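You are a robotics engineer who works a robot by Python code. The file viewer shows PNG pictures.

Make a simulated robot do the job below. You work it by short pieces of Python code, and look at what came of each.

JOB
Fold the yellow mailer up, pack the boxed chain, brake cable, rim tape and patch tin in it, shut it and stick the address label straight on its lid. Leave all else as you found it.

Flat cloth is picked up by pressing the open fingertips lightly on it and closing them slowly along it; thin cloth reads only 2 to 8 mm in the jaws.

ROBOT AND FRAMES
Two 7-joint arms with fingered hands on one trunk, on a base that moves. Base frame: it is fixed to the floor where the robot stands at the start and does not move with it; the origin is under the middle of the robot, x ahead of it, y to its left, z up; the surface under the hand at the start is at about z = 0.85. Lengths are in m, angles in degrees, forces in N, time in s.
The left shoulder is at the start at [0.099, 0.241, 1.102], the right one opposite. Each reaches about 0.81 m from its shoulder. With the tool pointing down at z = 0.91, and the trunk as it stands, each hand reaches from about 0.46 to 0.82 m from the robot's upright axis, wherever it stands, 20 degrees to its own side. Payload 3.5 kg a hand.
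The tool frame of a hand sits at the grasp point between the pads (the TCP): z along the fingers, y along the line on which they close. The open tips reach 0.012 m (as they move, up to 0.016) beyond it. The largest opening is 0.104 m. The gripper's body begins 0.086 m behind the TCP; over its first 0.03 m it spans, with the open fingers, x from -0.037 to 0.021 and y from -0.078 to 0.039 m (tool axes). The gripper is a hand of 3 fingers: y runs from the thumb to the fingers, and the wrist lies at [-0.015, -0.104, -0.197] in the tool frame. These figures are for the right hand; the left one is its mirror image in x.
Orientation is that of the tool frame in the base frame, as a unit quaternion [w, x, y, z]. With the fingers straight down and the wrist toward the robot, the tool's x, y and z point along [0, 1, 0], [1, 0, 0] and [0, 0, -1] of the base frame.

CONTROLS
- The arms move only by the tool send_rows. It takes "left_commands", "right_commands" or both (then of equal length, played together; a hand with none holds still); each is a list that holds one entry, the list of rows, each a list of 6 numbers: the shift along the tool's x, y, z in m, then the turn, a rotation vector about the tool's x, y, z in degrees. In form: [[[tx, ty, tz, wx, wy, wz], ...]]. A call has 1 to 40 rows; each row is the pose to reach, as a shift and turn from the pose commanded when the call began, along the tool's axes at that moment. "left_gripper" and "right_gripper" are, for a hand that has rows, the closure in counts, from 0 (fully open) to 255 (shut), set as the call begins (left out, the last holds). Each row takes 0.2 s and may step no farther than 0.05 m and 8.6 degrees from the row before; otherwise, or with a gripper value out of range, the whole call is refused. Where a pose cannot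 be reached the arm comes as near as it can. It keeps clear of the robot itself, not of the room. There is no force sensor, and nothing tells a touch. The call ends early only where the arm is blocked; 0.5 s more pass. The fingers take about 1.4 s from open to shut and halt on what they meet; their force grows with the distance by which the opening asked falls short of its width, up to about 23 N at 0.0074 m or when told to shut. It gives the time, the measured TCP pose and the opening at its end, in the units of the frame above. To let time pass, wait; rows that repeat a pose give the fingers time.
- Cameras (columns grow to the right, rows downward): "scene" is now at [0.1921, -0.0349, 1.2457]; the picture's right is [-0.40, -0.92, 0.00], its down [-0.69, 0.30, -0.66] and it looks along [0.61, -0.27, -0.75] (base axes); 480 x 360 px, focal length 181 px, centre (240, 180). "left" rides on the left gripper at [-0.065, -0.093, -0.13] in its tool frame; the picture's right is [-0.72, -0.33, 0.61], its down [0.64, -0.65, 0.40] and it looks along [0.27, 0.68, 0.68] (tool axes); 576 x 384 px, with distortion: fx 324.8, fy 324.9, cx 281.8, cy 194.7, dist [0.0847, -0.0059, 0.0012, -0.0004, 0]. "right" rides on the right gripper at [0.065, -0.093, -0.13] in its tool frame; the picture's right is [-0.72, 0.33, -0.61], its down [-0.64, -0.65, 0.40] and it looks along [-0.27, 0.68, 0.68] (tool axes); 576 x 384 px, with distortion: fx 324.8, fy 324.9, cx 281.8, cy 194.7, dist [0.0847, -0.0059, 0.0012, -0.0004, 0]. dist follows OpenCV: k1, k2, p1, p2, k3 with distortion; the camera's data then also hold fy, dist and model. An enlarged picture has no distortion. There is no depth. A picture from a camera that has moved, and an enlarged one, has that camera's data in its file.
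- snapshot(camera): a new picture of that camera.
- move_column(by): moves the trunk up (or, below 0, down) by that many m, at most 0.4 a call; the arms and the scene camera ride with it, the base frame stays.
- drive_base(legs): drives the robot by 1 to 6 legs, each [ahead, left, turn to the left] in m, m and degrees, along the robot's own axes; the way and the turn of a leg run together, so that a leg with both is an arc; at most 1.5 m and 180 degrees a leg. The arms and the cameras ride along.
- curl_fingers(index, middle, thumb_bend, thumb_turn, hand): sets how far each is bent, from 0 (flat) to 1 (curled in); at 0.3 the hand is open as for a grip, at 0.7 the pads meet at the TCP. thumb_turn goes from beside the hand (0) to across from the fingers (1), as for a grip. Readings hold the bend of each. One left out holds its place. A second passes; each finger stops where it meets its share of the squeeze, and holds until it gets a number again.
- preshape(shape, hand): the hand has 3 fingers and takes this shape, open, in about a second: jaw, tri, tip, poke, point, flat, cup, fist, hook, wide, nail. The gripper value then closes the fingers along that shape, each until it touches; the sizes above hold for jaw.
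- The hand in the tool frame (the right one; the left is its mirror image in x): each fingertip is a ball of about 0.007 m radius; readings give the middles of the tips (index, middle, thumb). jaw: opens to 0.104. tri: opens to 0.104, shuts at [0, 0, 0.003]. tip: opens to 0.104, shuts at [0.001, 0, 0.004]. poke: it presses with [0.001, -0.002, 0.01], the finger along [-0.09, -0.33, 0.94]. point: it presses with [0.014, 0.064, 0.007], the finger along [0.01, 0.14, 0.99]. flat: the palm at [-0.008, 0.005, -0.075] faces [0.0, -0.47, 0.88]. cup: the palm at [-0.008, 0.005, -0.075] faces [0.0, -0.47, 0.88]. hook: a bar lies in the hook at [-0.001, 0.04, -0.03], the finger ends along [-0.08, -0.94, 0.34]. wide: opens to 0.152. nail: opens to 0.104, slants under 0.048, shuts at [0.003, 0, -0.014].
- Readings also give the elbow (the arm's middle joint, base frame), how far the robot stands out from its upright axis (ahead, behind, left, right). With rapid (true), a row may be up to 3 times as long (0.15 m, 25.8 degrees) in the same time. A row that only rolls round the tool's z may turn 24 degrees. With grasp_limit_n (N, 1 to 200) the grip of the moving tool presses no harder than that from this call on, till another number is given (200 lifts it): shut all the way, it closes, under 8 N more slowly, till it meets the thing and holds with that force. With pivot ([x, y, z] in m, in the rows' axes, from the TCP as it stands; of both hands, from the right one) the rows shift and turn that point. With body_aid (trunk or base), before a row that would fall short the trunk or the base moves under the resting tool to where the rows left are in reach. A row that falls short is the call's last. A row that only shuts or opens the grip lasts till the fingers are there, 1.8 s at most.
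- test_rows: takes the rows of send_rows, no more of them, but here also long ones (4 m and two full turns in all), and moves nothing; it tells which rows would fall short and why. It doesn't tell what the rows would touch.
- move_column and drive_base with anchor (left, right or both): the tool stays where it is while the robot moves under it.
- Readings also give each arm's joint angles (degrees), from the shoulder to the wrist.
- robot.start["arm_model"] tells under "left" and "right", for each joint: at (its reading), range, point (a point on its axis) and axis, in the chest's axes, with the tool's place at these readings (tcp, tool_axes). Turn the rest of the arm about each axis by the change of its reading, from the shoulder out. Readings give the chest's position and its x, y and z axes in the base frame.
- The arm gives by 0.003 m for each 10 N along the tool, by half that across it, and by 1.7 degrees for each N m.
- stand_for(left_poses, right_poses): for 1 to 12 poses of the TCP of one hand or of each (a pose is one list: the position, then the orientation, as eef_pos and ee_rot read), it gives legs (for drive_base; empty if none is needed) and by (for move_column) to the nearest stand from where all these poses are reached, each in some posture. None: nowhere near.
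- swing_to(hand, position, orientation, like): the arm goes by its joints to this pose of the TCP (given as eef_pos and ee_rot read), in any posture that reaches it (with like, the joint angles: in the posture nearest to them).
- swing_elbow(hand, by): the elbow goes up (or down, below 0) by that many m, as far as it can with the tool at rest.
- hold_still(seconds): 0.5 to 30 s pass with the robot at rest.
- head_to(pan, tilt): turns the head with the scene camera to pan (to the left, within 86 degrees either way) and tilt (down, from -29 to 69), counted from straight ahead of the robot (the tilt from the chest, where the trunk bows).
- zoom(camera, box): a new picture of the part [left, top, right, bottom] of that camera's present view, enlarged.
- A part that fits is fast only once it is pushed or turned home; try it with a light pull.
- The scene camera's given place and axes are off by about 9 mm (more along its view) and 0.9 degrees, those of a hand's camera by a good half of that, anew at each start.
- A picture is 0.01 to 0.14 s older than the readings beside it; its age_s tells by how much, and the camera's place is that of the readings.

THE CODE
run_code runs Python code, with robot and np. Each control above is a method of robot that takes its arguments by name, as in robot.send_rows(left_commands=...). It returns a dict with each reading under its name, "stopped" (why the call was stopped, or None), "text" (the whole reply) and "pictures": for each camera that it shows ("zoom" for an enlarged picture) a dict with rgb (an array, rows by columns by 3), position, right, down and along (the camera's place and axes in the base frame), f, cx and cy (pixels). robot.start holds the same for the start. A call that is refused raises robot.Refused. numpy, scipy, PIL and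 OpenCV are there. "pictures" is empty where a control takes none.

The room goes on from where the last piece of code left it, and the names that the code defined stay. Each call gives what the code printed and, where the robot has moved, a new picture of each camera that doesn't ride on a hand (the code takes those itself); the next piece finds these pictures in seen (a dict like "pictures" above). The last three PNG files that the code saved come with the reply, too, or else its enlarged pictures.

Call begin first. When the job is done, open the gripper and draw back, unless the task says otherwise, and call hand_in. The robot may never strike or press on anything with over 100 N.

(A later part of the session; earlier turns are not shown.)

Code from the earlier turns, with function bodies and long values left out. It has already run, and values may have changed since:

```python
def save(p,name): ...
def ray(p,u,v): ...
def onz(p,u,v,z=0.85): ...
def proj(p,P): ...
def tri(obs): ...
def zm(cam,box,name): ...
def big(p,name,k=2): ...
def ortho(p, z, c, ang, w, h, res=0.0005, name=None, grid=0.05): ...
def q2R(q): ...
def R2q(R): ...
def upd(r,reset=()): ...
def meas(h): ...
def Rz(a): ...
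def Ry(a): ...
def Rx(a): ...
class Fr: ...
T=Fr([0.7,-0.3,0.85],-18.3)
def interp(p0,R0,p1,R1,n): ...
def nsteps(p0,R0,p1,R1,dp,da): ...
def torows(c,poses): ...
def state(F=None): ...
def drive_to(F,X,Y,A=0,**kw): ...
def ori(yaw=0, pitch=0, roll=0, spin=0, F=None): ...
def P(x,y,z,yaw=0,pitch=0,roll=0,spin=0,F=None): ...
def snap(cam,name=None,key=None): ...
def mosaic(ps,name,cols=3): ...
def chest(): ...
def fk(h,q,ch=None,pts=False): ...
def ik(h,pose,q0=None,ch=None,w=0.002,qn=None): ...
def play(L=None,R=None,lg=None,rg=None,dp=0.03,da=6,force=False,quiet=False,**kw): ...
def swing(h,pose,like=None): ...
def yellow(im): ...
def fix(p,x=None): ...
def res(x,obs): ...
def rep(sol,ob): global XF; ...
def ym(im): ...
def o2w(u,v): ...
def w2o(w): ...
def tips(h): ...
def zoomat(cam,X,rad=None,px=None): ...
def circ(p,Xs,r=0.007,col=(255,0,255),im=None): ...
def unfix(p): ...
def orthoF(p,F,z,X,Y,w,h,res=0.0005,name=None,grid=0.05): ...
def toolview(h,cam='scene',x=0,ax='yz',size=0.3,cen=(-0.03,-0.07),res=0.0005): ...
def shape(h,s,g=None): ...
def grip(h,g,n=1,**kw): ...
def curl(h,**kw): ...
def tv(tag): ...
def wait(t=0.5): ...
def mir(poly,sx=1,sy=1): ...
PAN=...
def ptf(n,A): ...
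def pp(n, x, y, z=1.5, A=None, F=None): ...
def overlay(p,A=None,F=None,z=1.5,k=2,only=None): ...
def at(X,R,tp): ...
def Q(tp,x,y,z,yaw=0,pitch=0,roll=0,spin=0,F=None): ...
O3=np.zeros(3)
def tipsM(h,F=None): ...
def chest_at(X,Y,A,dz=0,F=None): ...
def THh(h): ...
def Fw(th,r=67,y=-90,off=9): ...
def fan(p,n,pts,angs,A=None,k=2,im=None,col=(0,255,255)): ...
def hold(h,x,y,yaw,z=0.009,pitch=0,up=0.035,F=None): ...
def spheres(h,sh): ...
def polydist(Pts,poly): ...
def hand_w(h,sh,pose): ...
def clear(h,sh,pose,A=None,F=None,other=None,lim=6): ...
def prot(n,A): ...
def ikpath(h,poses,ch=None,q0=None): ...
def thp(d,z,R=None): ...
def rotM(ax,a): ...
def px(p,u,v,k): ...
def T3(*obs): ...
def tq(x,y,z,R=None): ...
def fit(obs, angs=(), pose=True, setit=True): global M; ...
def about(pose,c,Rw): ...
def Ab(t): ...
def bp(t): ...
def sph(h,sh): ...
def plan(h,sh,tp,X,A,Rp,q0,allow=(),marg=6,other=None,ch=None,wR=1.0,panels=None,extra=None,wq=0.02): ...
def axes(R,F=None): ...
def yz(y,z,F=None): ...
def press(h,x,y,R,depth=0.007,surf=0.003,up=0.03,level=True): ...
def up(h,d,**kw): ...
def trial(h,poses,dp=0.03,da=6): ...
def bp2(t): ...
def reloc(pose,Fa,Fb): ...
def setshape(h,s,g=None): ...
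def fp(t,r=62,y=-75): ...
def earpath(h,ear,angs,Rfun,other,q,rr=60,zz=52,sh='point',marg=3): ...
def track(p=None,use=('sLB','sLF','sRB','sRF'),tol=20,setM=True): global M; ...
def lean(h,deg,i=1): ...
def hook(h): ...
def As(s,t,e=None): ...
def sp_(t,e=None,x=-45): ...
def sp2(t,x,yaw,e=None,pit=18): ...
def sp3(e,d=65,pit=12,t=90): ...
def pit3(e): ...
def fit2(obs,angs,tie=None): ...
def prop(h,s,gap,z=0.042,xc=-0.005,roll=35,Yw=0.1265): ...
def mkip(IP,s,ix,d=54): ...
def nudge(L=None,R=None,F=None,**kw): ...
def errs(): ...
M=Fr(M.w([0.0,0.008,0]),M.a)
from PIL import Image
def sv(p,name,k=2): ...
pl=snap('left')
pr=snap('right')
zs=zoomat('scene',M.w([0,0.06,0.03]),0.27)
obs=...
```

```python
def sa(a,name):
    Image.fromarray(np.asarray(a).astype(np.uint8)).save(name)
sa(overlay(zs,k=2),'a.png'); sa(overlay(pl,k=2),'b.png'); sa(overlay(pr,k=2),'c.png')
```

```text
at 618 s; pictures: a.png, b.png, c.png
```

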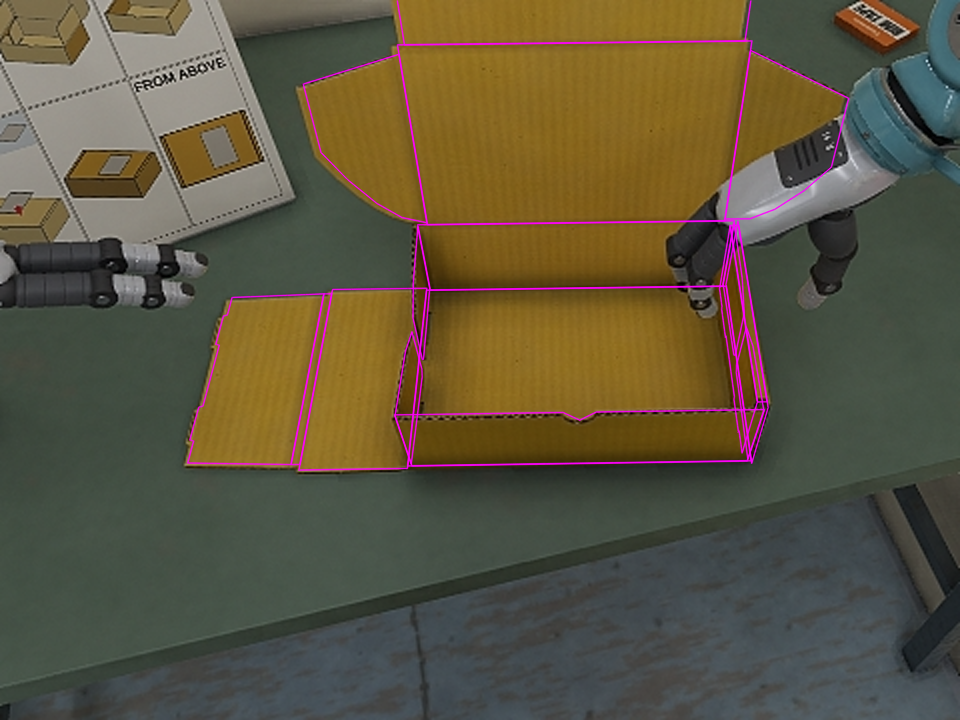

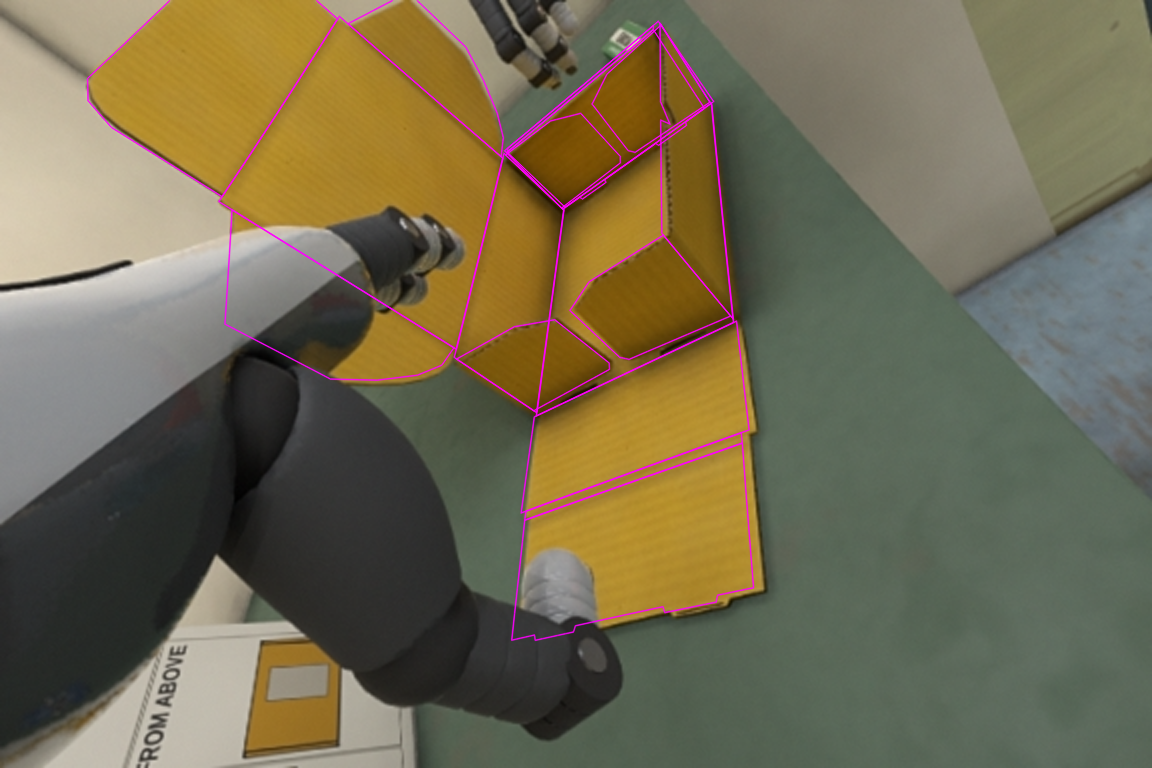

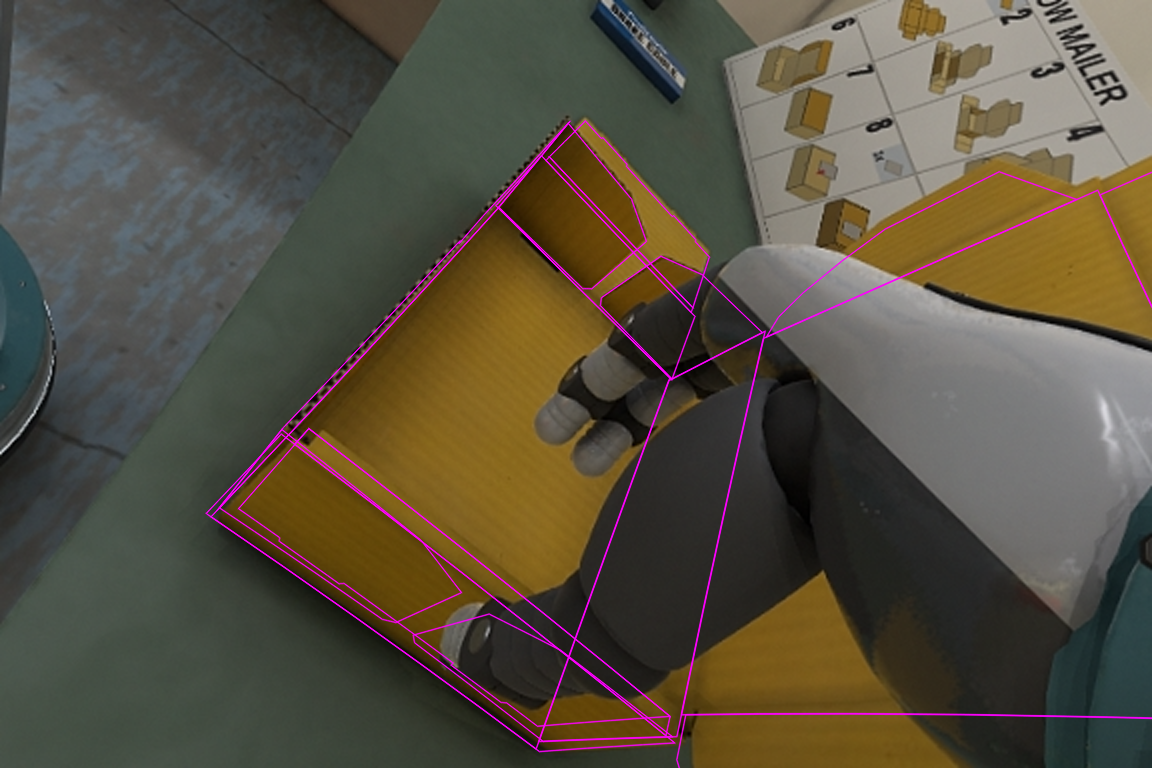

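```python
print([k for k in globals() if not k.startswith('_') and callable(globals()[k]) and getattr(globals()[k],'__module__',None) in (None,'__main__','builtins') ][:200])
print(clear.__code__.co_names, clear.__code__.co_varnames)
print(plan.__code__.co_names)
Xg=M.l(pp('F',-136,-30,1.5)) if np.linalg.norm(pp('F',-136,-30,1.5))>0.5 else pp('F',-136,-30,1.5)
print(pp('F',-136,-30,1.5),Xg)
```

```text
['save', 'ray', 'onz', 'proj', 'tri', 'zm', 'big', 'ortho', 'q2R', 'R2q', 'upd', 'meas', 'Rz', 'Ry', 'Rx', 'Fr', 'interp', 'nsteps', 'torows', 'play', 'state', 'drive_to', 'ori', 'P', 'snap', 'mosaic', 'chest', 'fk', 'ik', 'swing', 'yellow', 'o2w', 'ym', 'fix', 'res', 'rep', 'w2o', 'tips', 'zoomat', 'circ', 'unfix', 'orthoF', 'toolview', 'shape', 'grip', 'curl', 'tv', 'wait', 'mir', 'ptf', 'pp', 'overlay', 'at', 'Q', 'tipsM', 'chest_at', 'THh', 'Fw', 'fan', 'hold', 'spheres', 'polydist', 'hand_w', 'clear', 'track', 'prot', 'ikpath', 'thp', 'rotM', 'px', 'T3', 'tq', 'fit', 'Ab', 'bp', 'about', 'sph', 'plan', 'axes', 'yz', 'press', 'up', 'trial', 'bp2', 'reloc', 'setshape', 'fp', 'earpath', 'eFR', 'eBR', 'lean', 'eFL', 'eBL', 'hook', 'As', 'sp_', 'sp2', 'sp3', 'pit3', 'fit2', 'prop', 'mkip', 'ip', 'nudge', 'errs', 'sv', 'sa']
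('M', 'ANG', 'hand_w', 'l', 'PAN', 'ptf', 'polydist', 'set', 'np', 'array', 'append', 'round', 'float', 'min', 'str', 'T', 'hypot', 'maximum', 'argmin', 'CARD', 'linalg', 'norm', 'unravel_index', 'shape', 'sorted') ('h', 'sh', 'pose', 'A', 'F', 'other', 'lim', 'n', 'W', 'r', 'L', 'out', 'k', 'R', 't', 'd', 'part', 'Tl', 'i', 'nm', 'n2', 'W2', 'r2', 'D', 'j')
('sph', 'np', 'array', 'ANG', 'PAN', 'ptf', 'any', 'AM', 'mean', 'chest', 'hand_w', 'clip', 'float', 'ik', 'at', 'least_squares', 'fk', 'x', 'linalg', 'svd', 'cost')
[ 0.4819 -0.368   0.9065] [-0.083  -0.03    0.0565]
at 618 s; pictures: none, as the robot has not moved
```

```python
Hk=Q(THh('left'),-0.055,0.275,0.020,-78,18)
n,W,r=hand_w('left','th',Hk)
L=np.array([M.l(w) for w in W])
for a,b,c in zip(n,L,r):
    if b[2]<0.09: print(a,np.round(b*1000),round(c*1000,1))
Gp=Q(O3,-0.083,-0.03,0.058,0,0)
Gu=Q(O3,-0.083,-0.03,0.125,0,0)
print(clear('right',150,Gp),clear('right',150,Gu))
print(trial('right',[Gu,Gp]))
print(trial('left',[Q(THh('left'),-0.055,0.32,0.10,-78,18),Q(THh('left'),-0.055,0.32,0.02,-78,18),Hk]))
```

```text
index1 [-45. 192.  88.] 8.5
index2 [-43. 187.  85.] 8.0
index2 [-42. 181.  82.] 8.0
index2 [-40. 175.  80.] 8.0
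index2 [-39. 170.  77.] 8.0
index3 [-40. 166.  75.] 7.4
index3 [-40. 162.  72.] 7.4
index3 [-41. 158.  69.] 7.3
middle1 [-25. 191.  88.] 8.5
middle2 [-24. 185.  85.] 8.0
middle2 [-22. 179.  82.] 8.0
middle2 [-21. 172.  79.] 8.0
middle2 [-20. 166.  77.] 8.0
middle3 [-19. 161.  73.] 7.4
middle3 [-18. 157.  70.] 7.4
middle3 [-17. 153.  67.] 7.3
thumb1 [-60. 296.  83.] 13.4
thumb1 [-60. 297.  72.] 12.6
thumb1 [-60. 299.  62.] 11.8
thumb1 [-59. 300.  51.] 11.0
thumb2 [-59. 300.  45.] 9.3
thumb2 [-60. 299.  38.] 9.1
thumb2 [-60. 298.  31.] 8.9
thumb2 [-60. 298.  25.] 8.7
thumb2 [-60. 297.  18.] 8.5
thumb3 [-58. 290.  19.] 7.8
thumb3 [-57. 282.  19.] 7.5
thumb3 [-55. 275.  20.] 7.3
[] []
13 every row is in reach
[(array([ 0.486 , -0.4679,  0.9686]), array([[-0.7648,  0.6443, -0.    ],
       [ 0.6443,  0.7648, -0.    ],
       [-0.    , -0.    , -1.    ]])), (array([ 0.4856, -0.4579,  0.9693]), array([[-0.6644,  0.7474, -0.    ],
       [ 0.7474,  0.6644, -0.    ],
       [-0.    , -0.    , -1.    ]])), (array([ 0.4851, -0.4479,  0.9699]), array([[-0.5503,  0.835 , -0.    ],
       [ 0.835 ,  0.5503, -0.    ],
       [-0.    , -0.    , -1.    ]])), (array([ 0.4847, -0.4379,  0.9705]), array([[-0.4248,  0.9053, -0.    ],
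       [ 0.9053,  0.4248, -0.    ],
       [-0.    , -0.    , -1.    ]])), (array([ 0.4843, -0.4279,  0.9712]), array([[-0.2905,  0.9569, -0.    ],
       [ 0.9569,  0.2905, -0.    ],
       [-0.    , -0.    , -1.    ]])), (array([ 0.4839, -0.4179,  0.9718]), array([[-0.1502,  0.9887, -0.    ],
       [ 0.9887,  0.1502, -0.    ],
       [-0.    , -0.    , -1.    ]])), (array([ 0.4835, -0.408 ,  0.9725]), array([[-0.0068,  1.    , -0.    ],
       [ 1.    ,  0.0068, -0.    ],
       [-0.    , -0.    , -1.    ]])), (array([ 0.4831, -0.398 ,  0.9731]), array([[ 0.1368,  0.9906, -0.    ],
       [ 0.9906, -0.1368, -0.    ],
       [-0.    , -0.    , -1.    ]])), (array([ 0.4827, -0.388 ,  0.9737]), array([[ 0.2775,  0.9607, -0.    ],
       [ 0.9607, -0.2775, -0.    ],
       [-0.    , -0.    , -1.    ]])), (array([ 0.4823, -0.378 ,  0.9744]), array([[ 0.4125,  0.911 , -0.    ],
       [ 0.911 , -0.4125, -0.    ],
       [-0.    , -0.    , -1.    ]])), (array([ 0.4819, -0.368 ,  0.975 ]), array([[ 0.5389,  0.8424, -0.    ],
       [ 0.8424, -0.5389,  0.    ],
       [-0.    , -0.    , -1.    ]])), (array([ 0.4819, -0.368 ,  0.9415]), array([[ 0.5389,  0.8424,  0.    ],
       [ 0.8424, -0.5389,  0.    ],
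       [ 0.    ,  0.    , -1.    ]])), (array([ 0.4819, -0.368 ,  0.908 ]), array([[ 0.5389,  0.8424,  0.    ],
       [ 0.8424, -0.5389,  0.    ],
       [ 0.    ,  0.    , -1.    ]]))]
5 every row is in reach
[(array([ 0.6733, -0.0945,  0.9727]), array([[ 0.9648, -0.2542, -0.0666],
       [-0.2628, -0.9364, -0.2326],
       [-0.0033,  0.2419, -0.9703]])), (array([ 0.6834, -0.1195,  0.9455]), array([[ 0.936 , -0.3348, -0.1088],
       [-0.352 , -0.8902, -0.2892],
       [ 0.    ,  0.309 , -0.9511]])), (array([ 0.6834, -0.1195,  0.9055]), array([[ 0.936 , -0.3348, -0.1088],
       [-0.352 , -0.8902, -0.2892],
       [ 0.    ,  0.309 , -0.9511]])), (array([ 0.6834, -0.1195,  0.8655]), array([[ 0.936 , -0.3348, -0.1088],
       [-0.352 , -0.8902, -0.2892],
       [ 0.    ,  0.309 , -0.9511]])), (array([ 0.6592, -0.1574,  0.8655]), array([[ 0.936 , -0.3348, -0.1088],
       [-0.352 , -0.8902, -0.2892],
       [ 0.    ,  0.309 , -0.9511]]))]
at 618 s; pictures: scene
```

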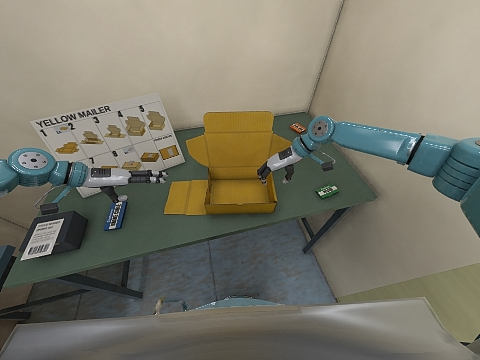

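```python
play(R=[Gu],rg=150)
play(R=[Gp],dp=0.02)
print(tipsM('right'))
grip('right',255,n=2,grasp_limit_n=200)
state(); print(tipsM('right'))
ps=snap('scene'); pl=snap('left'); pr=snap('right')
zs=zoomat('scene',M.w([0,0.06,0.03]),0.27)
sa(overlay(zs,k=2),'a.png'); sa(overlay(pl,k=2),'b.png'); sv(pr,'c.png',1.5)
```

```text
[[ -55.6  -24.6   54.1]
 [ -54.1  -41.7   52.4]
 [-111.8  -29.9   54.4]]
t 625.5 base [-0.5891  0.011 ] -11.8 chest [-0.573   0.0079  0.4681]
left [-0.1073  0.2069  0.1476] y [ 0.15 -0.97  0.18] z [ 0.03 -0.18 -0.98] gap 0.1111 fingers q [74.7, 71.8, -94.1, 97.0, 129.2, -41.5, -71.6] elb [-0.33  0.49  0.42]
right [-0.1864 -0.1332  0.0577] y [ 0.97 -0.25 -0.  ] z [-0.  0. -1.] gap 0.0013 jaw q [61.3, 24.2, -95.7, 106.4, 19.0, -82.1, 94.3] elb [-0.39 -0.38  0.31]
[[-79.7 -24.6  53.5]
 [-79.4 -40.6  54.2]
 [-92.2 -30.2  55.5]]
at 626 s; pictures: scene, a.png, b.png, c.png
```

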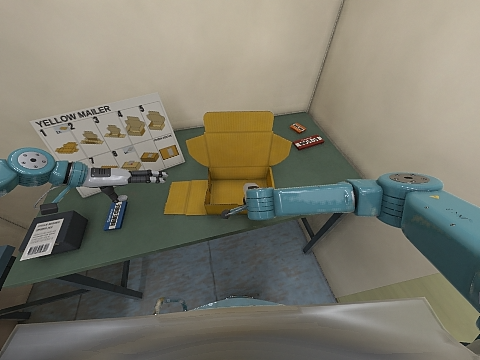

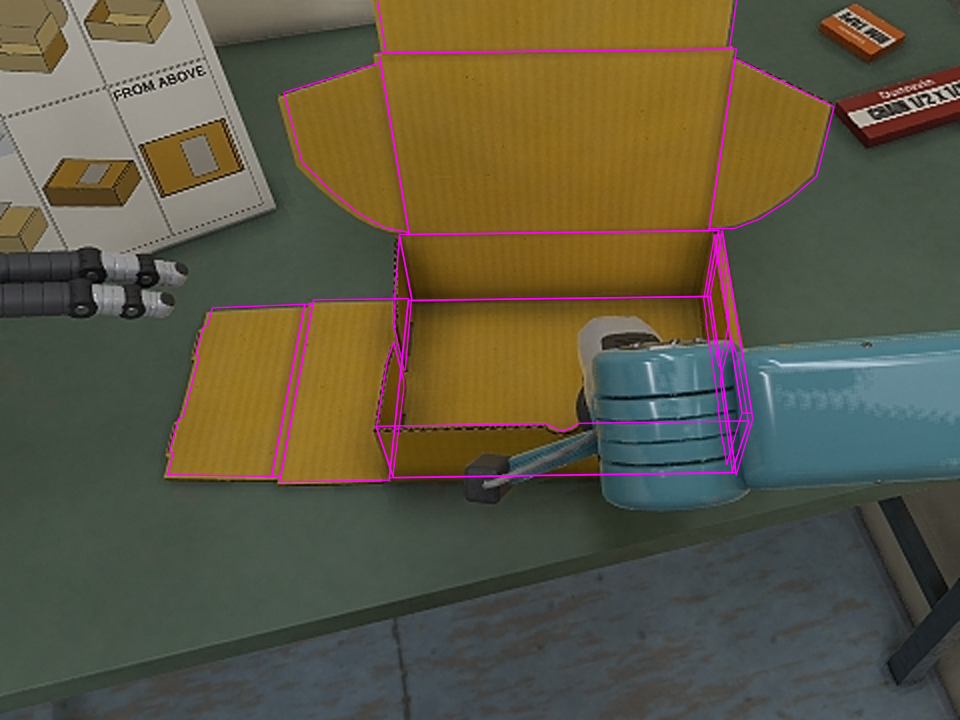

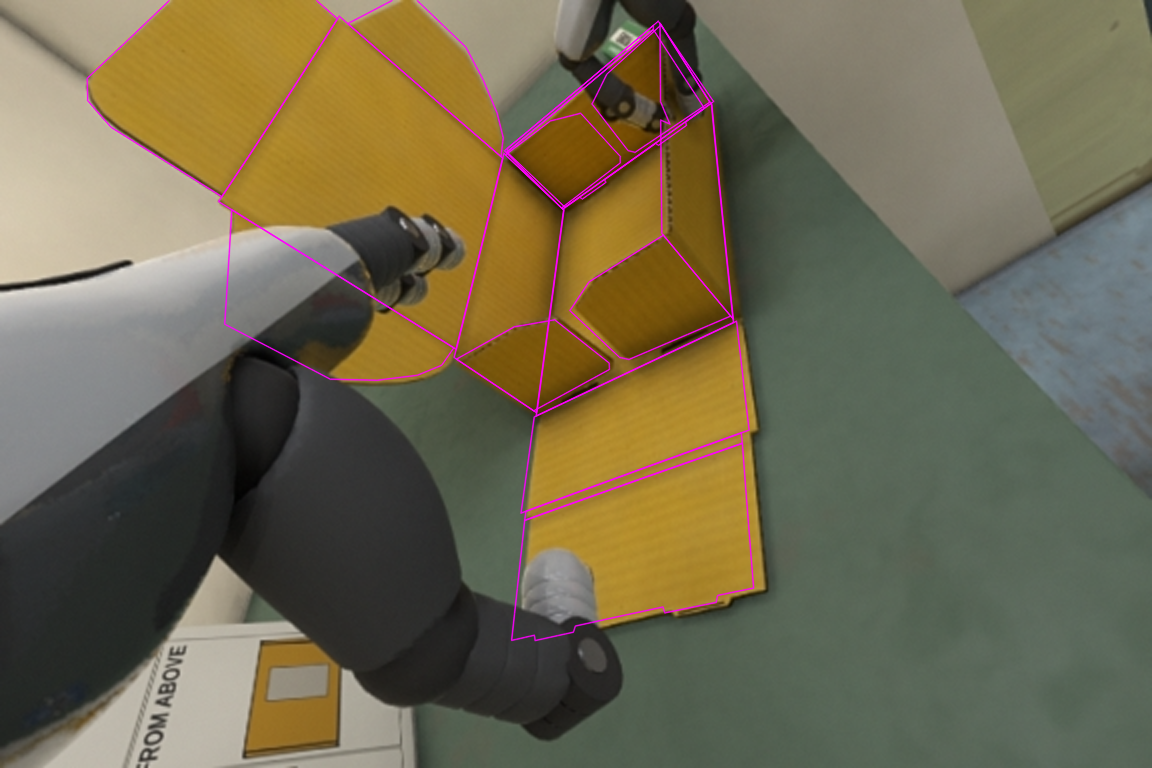

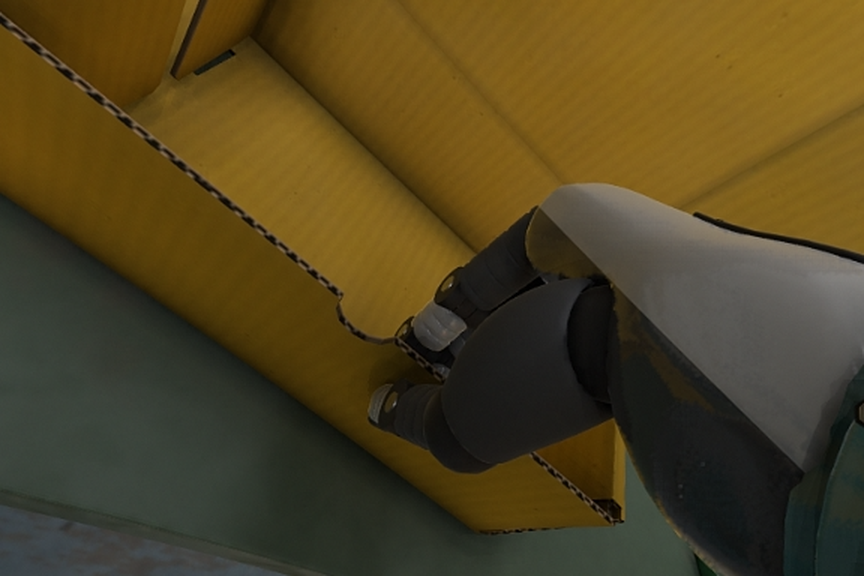

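```python
cb=M.w([0.082,0,0])
def tipR(th,k=0.75):
    Ry_=M.R@Ry(th)@M.R.T
    p=cb+Ry_@(Gp[0]-cb)
    return (p,(M.R@Ry(th*k)@M.R.T)@Gp[1])
print(M.l(tipR(16)[0]))
play(R=[tipR(t) for t in (4,8,12,16)],dp=0.012)
ps=snap('scene'); pl=snap('left'); pr=snap('right')
zs=zoomat('scene',M.w([0,0.1,0.03]),0.27)
sv(zs,'a.png',2); sv(pl,'b.png',2)
print(tipsM('right'))
```

```text
[-0.0606 -0.03    0.1012]
[[-59.1 -22.6  98. ]
 [-58.5 -39.4  97.8]
 [-70.8 -29.  101.8]]
at 627 s; pictures: scene, a.png, b.png
```

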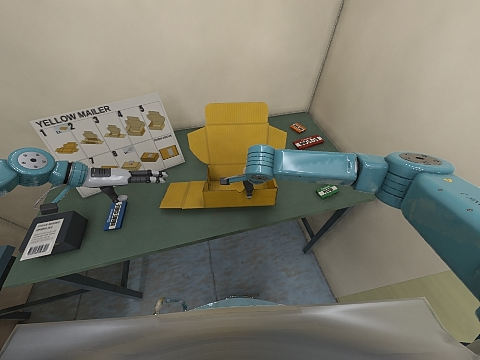

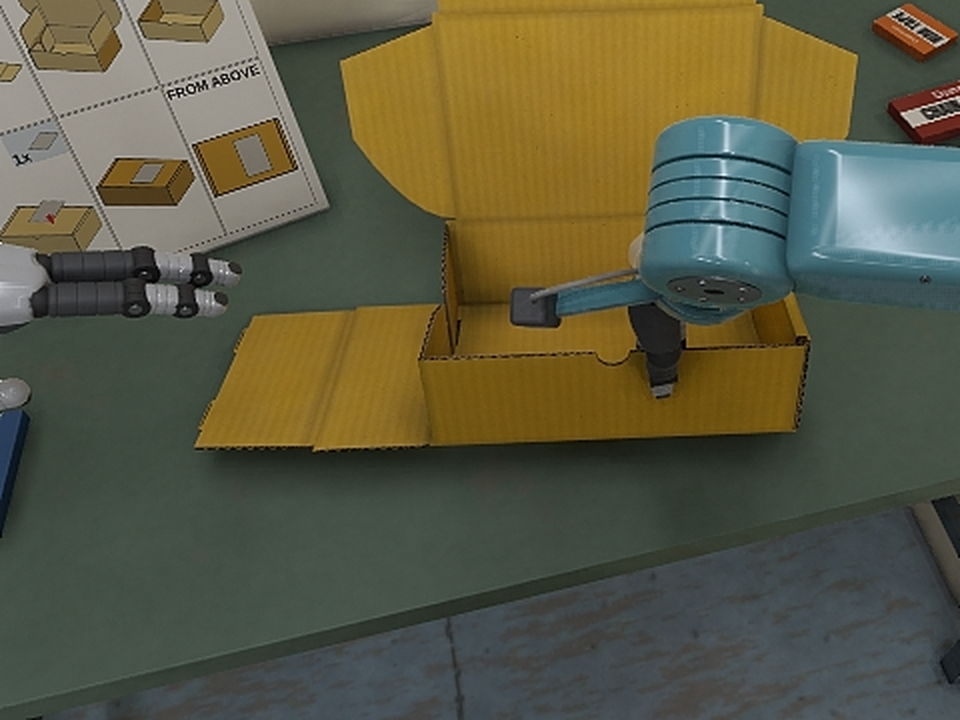

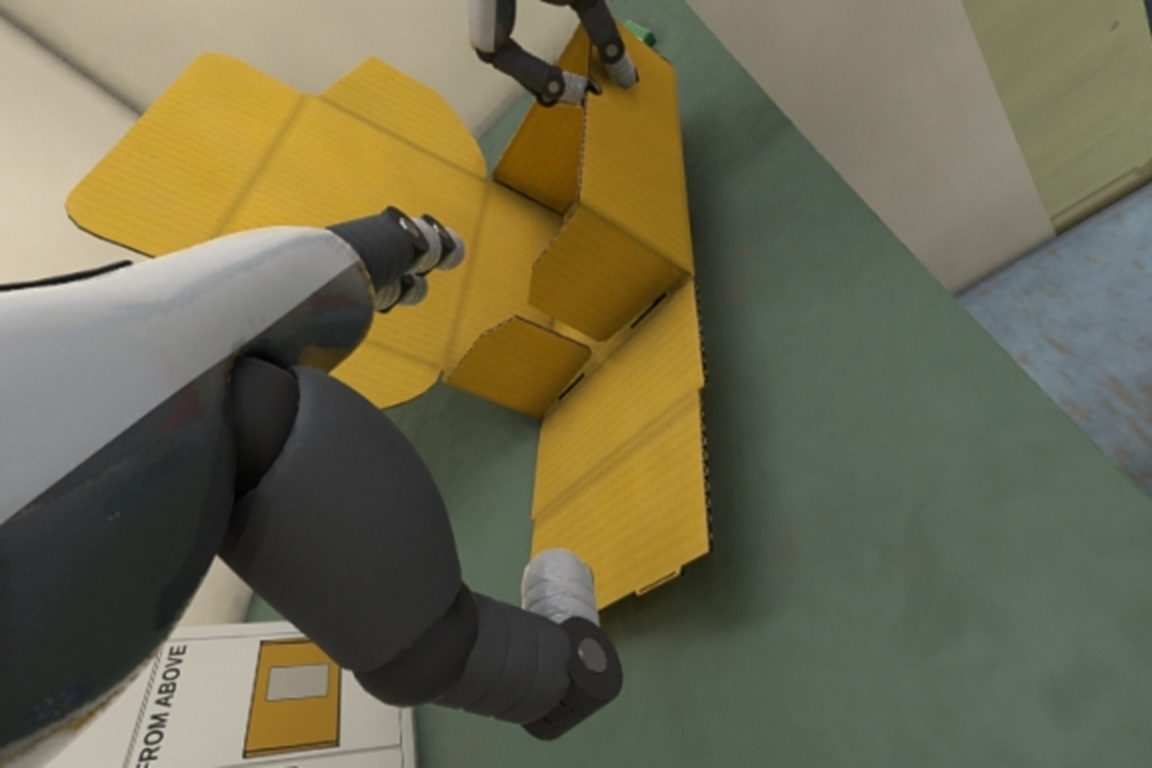

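```python
T3(px(zs,194,448,2),px(pl,712,551,2))
T3(px(zs,313,451,2),px(pl,703,385,2))
T3(px(zs,356,309,2),px(pl,531,518,2))
H0=Q(THh('left'),-0.05,0.315,0.09,-78,18); H1=Q(THh('left'),-0.05,0.315,0.019,-78,18)
# distance to the brake cable
n,W,r=hand_w('left','th',H1)
Lt=np.array([T.l(w) for w in W]); lo=Lt[:,2]<0.05
print(Lt[lo].round(3))
```

```text
[-79.3 286.   51.4] [3. 3.]
[-81.6 205.   51.3] [4.1 4.1]
[ 70.9 209.5   8.4] [3.1 3.1]
[[-0.067  0.218  0.044]
 [-0.067  0.218  0.037]
 [-0.067  0.217  0.03 ]
 [-0.067  0.216  0.024]
 [-0.068  0.216  0.017]
 [-0.068  0.208  0.018]
 [-0.068  0.201  0.018]
 [-0.068  0.193  0.019]]
at 627 s; pictures: none, as the robot has not moved
```

```python
H0=Q(THh('left'),-0.052,0.312,0.09,-78,18); H1=Q(THh('left'),-0.052,0.312,0.019,-78,18); H2=Q(THh('left'),-0.052,0.274,0.019,-78,18)
play(L=[H0,H1],dp=0.025)
print(tipsM('left'))
play(L=[H2],dp=0.012)
print(tipsM('left'))
ps=snap('scene'); pl=snap('left')
zs=zoomat('scene',M.w([0,0.15,0.03]),0.22)
sv(zs,'a.png',2); sv(pl,'b.png',2)
```

```text
[[-37.7 194.6  69.1]
 [-12.7 188.   66. ]
 [-51.3 310.2  21.8]]
[[-40.1 158.   69.4]
 [-15.1 151.5  66.4]
 [-52.3 275.   20.5]]
at 631 s; pictures: scene, a.png, b.png
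```

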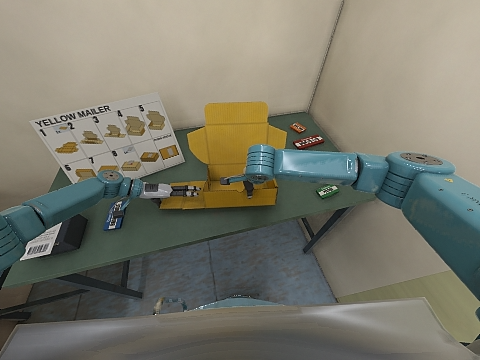

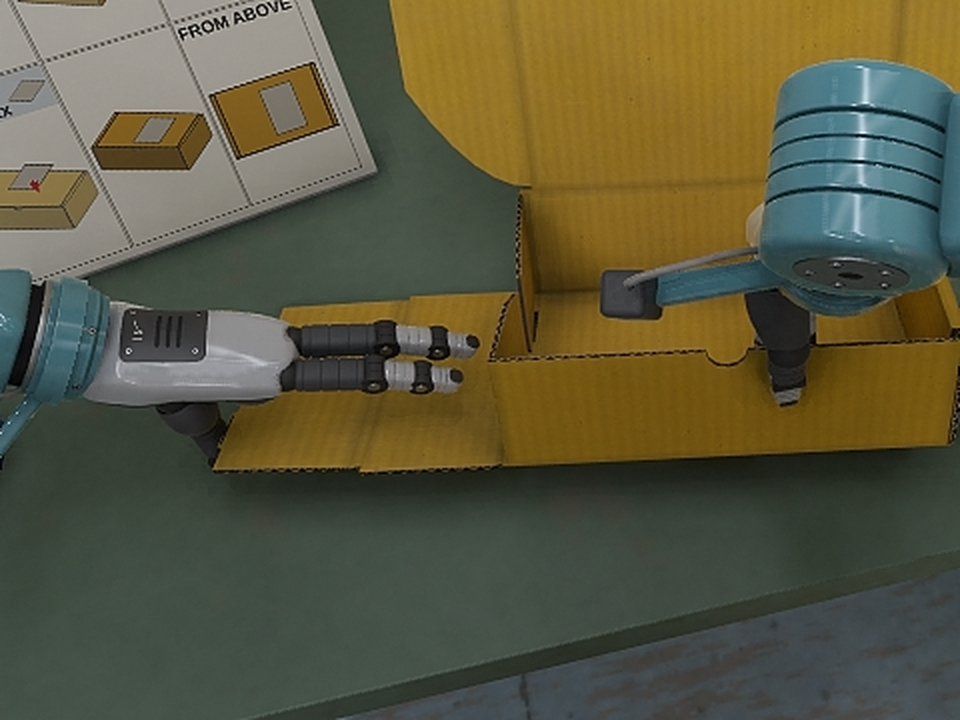

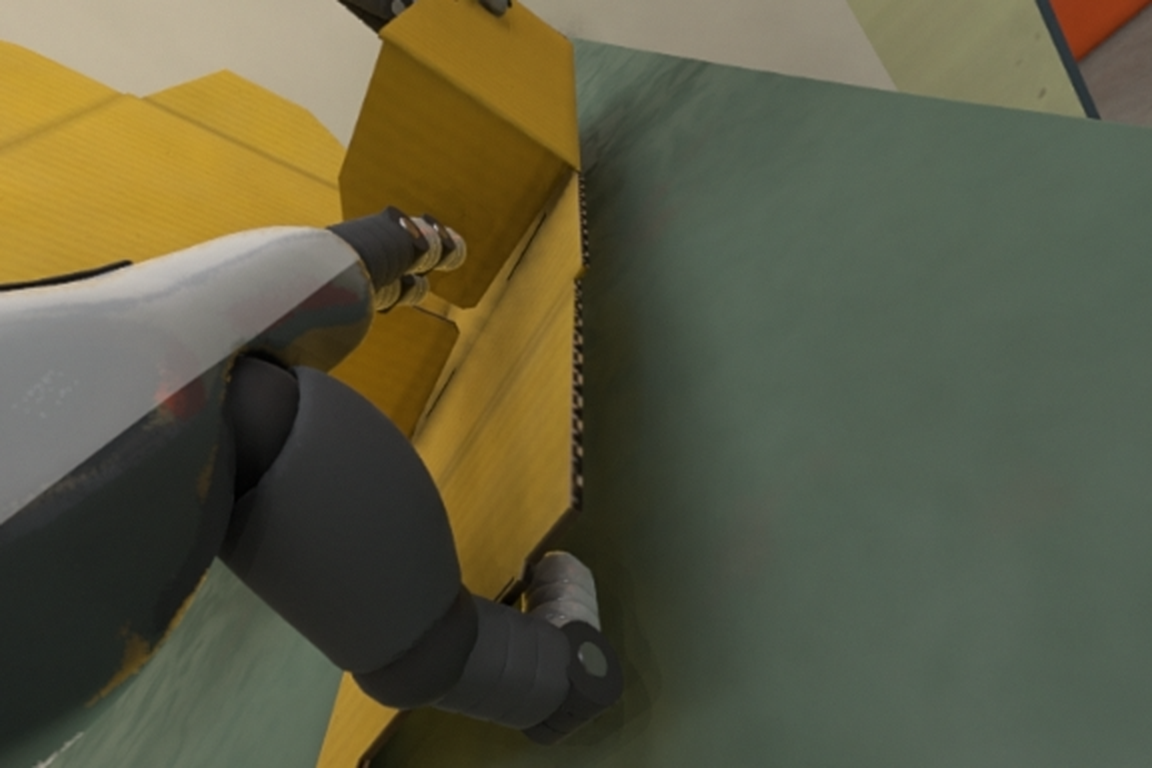

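```python
play(R=[tipR(t) for t in (12,8,4,0)],dp=0.01)
ps=snap('scene'); pl=snap('left'); pr=snap('right')
zs=zoomat('scene',M.w([0,0.08,0.03]),0.27)
A=As('L',9)
sa(overlay(zs,A,k=2),'a.png'); sa(overlay(pl,A,k=2),'b.png'); sa(overlay(pr,A,k=2),'c.png')
print(tipsM('left'),tipsM('right'))
print({k:v for k,v in A.items() if k[-1]=='L'})
```

```text
[[-39.  157.   67.8]
 [-14.  150.4  64.8]
 [-52.4 274.7  18.8]] [[-79.9 -23.6  55.3]
 [-77.8 -41.3  56.6]
 [-91.8 -28.9  57.3]]
{'oL': 9, 'sL': np.float64(2.0), 'iL': np.float64(2.0)}
at 633 s; pictures: scene, a.png, b.png, c.png
```

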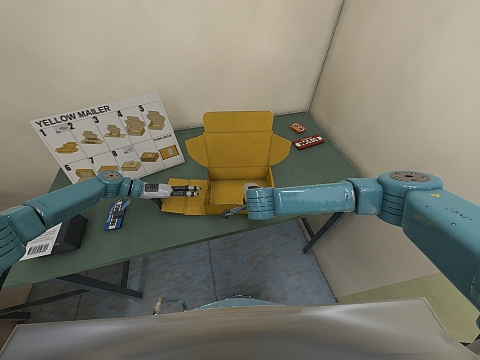

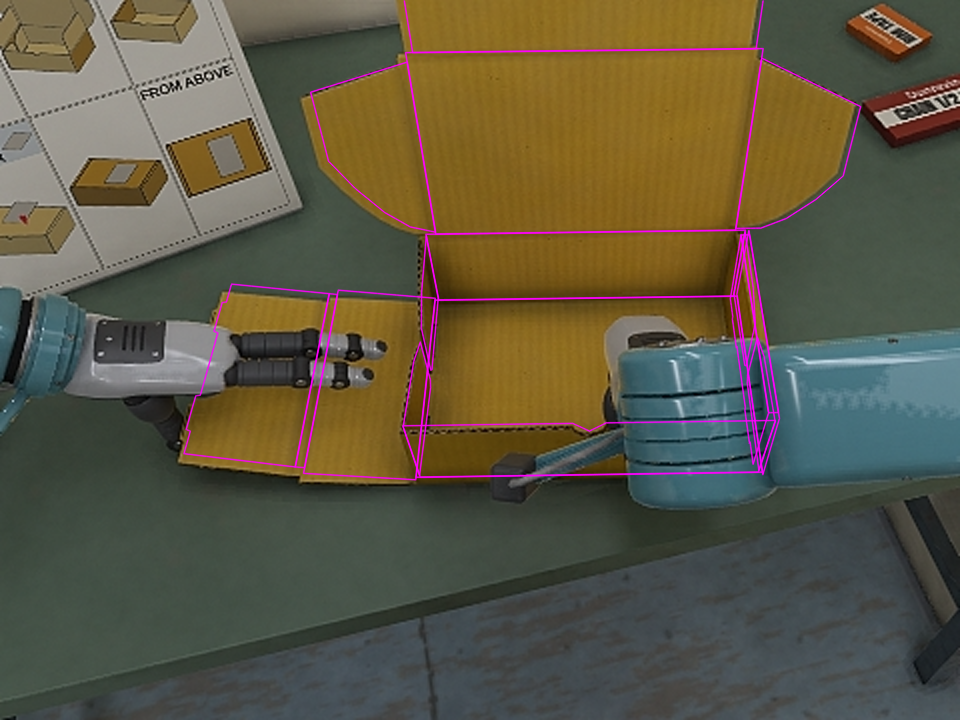

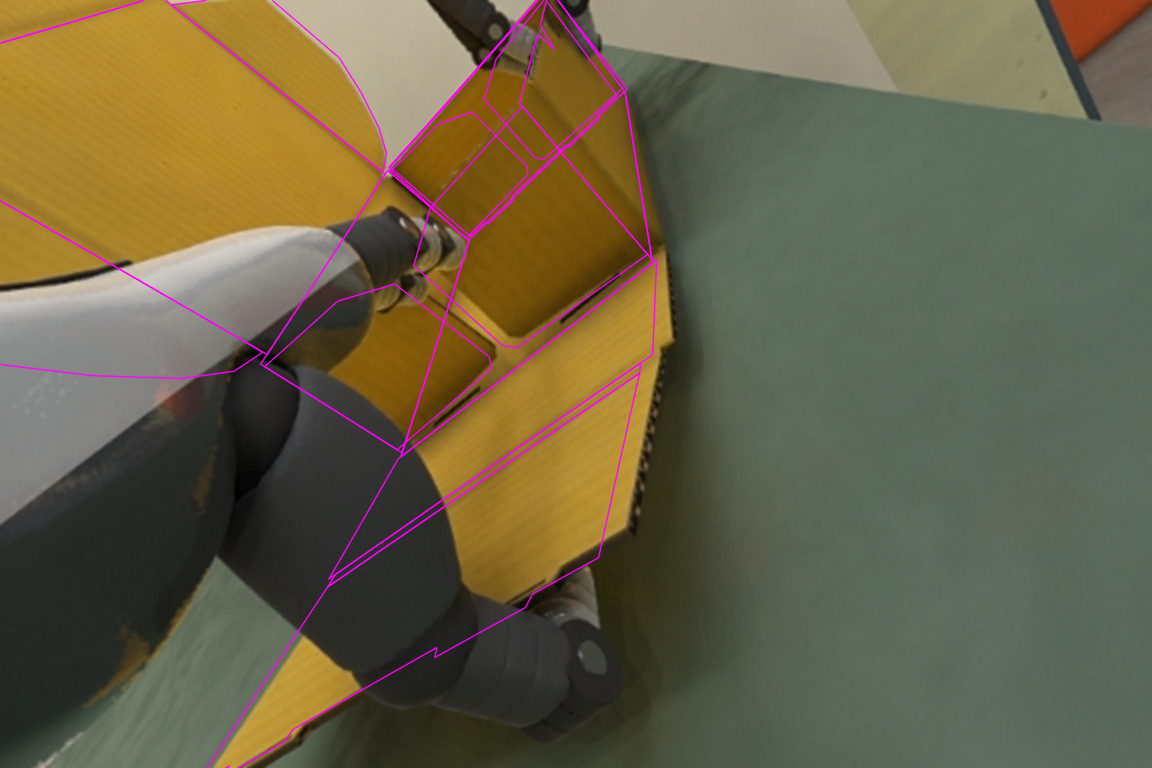

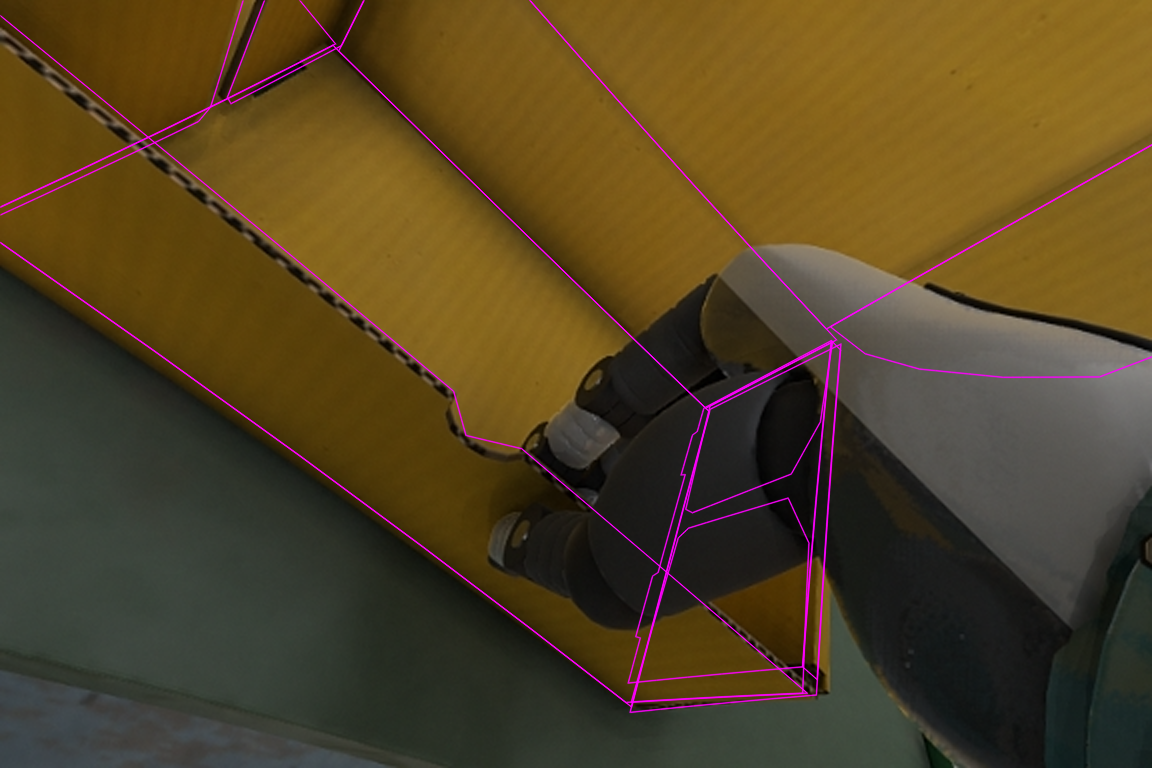

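```python
import dis
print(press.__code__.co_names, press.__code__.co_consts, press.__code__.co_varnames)
grip('right',150,n=2)
play(R=[Gu],dp=0.025)
Pu=Q(O3,-0.012,-0.035,0.12,68,0)
Pd=Q(O3,-0.005,-0.035,0.014,68,0)
print(clear('right',60,Pu,lim=15),clear('right',60,Pd,lim=15))
_=trial('right',[Pu,Pd])
ps=snap('scene'); pl=snap('left'); pr=snap('right')
zs=zoomat('scene',M.w([0,0.08,0.03]),0.27)
sa(overlay(zs,A,k=2),'a.png'); sa(overlay(pl,A,k=2),'b.png'); sa(overlay(pr,A,k=2),'c.png')
```

```text
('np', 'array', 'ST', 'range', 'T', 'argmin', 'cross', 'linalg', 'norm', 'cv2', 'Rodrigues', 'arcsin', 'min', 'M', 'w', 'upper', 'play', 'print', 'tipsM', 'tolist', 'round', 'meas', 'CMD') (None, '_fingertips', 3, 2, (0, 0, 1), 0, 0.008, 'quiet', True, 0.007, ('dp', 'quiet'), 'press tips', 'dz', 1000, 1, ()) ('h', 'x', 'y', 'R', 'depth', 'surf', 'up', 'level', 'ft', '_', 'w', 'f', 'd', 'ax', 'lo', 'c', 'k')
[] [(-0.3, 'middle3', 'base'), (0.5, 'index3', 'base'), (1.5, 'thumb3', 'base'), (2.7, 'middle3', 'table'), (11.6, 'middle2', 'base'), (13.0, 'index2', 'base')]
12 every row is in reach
at 635 s; pictures: scene, a.png, b.png, c.png
```

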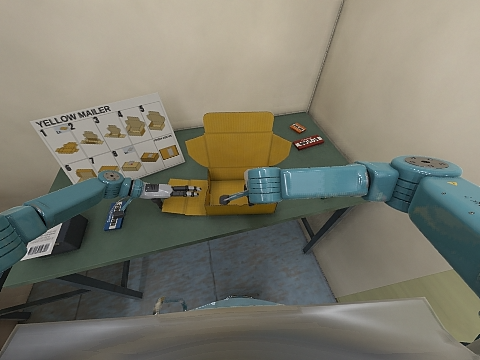

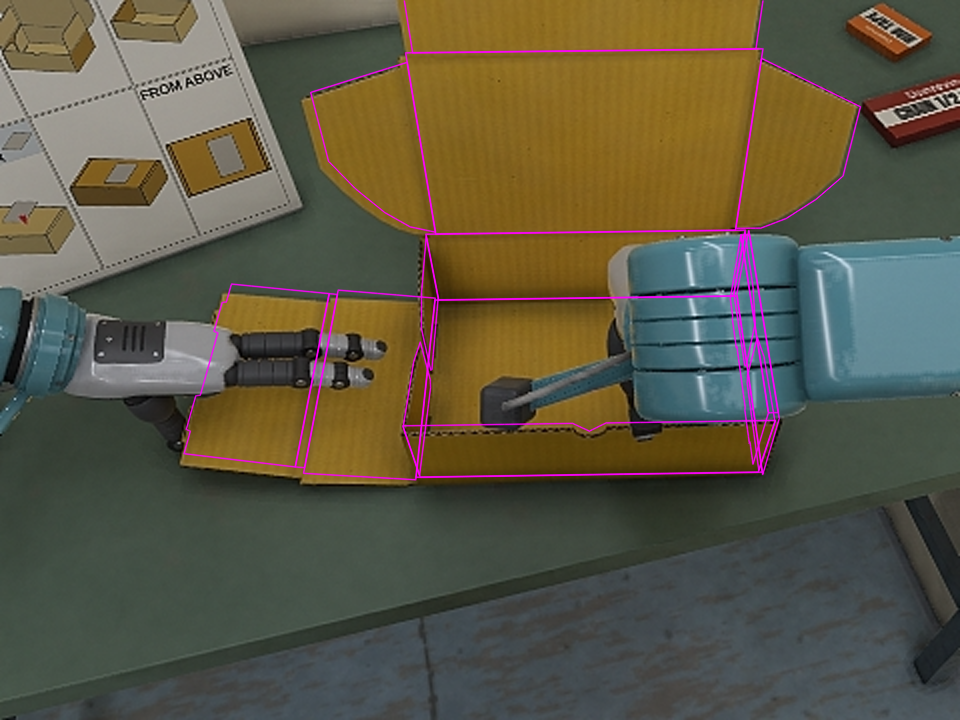

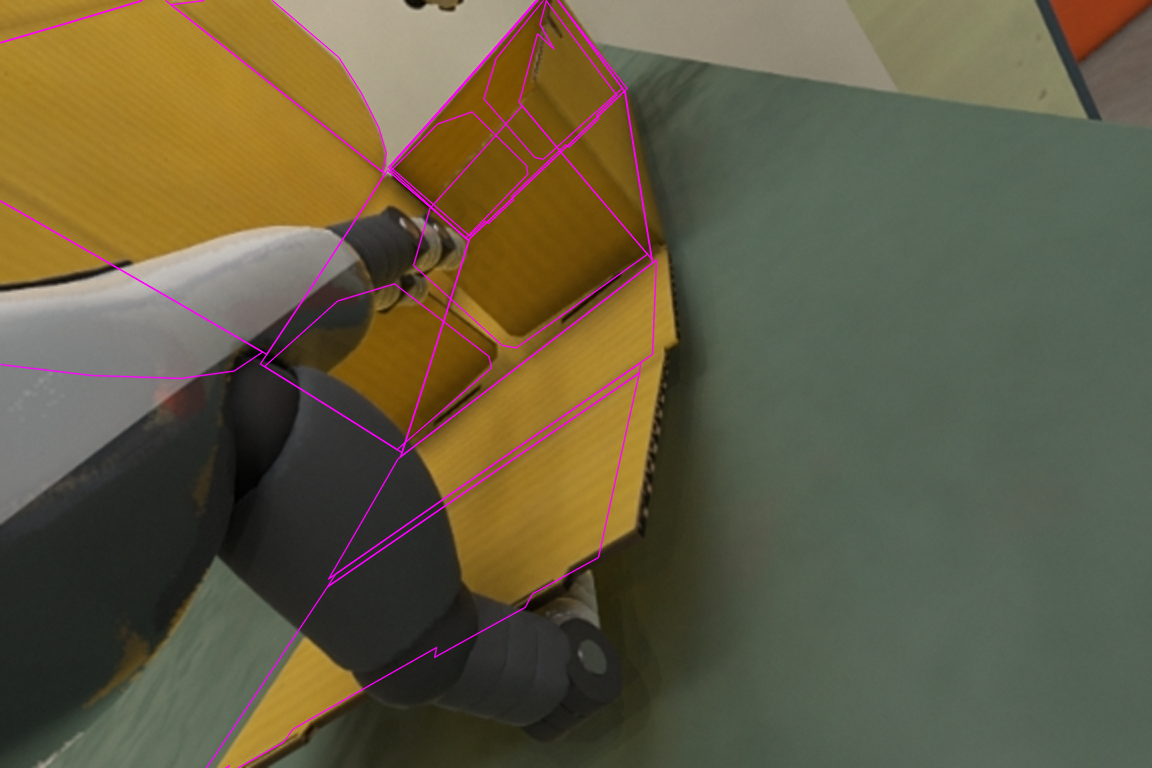

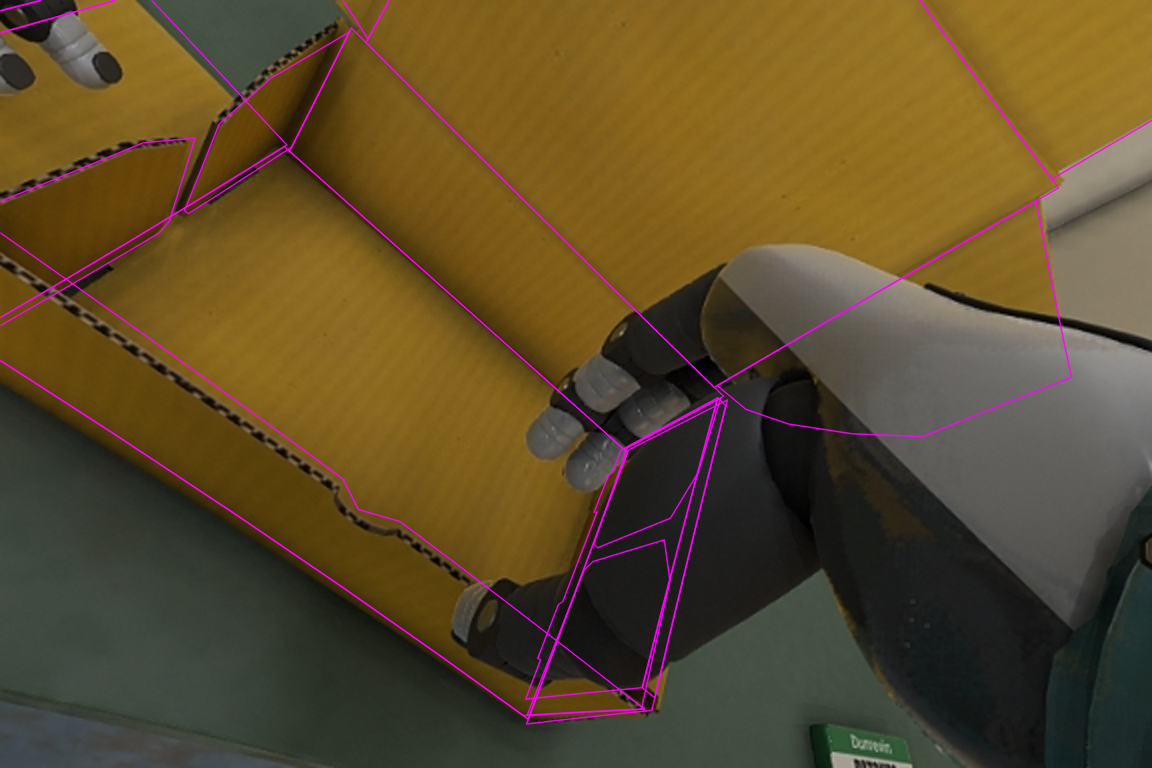

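```python
play(R=[Pu],rg=60)
Pm=Q(O3,-0.005,-0.035,0.06,68,0)
play(R=[Pm])
PR=press('right',-0.005,-0.035,ori(68,0,F=M))
state()
ps=snap('scene'); pl=snap('left'); pr=snap('right')
zs=zoomat('scene',M.w([0,0.08,0.03]),0.27)
A=As('L',8)
sa(overlay(zs,A,k=2),'a.png'); sa(overlay(pl,A,k=2),'b.png'); sa(overlay(pr,A,k=2),'c.png')
```

```text
right press tips [[7.0, 11.8, 11.3], [22.3, 5.7, 12.4], [-22.0, -78.3, 10.7]] dz 6.8
t 641.2 base [-0.5891  0.011 ] -11.8 chest [-0.5753  0.0084  0.4677]
left [-0.0816  0.1208  0.0146] y [-0.04 -0.95  0.31] z [-0.01 -0.31 -0.95] gap 0.1113 fingers q [52.8, 41.9, -78.6, 58.0, 138.8, -52.3, -102.4] elb [-0.28  0.38  0.31]
right [-0.1103 -0.156   0.0143] y [0.59 0.81 0.01] z [ 0.01  0.01 -1.  ] gap 0.0785 jaw q [67.5, 23.7, -98.8, 67.7, 94.5, -29.1, -31.2] elb [-0.37 -0.38  0.34]
at 641 s; pictures: scene, a.png, b.png, c.png
```

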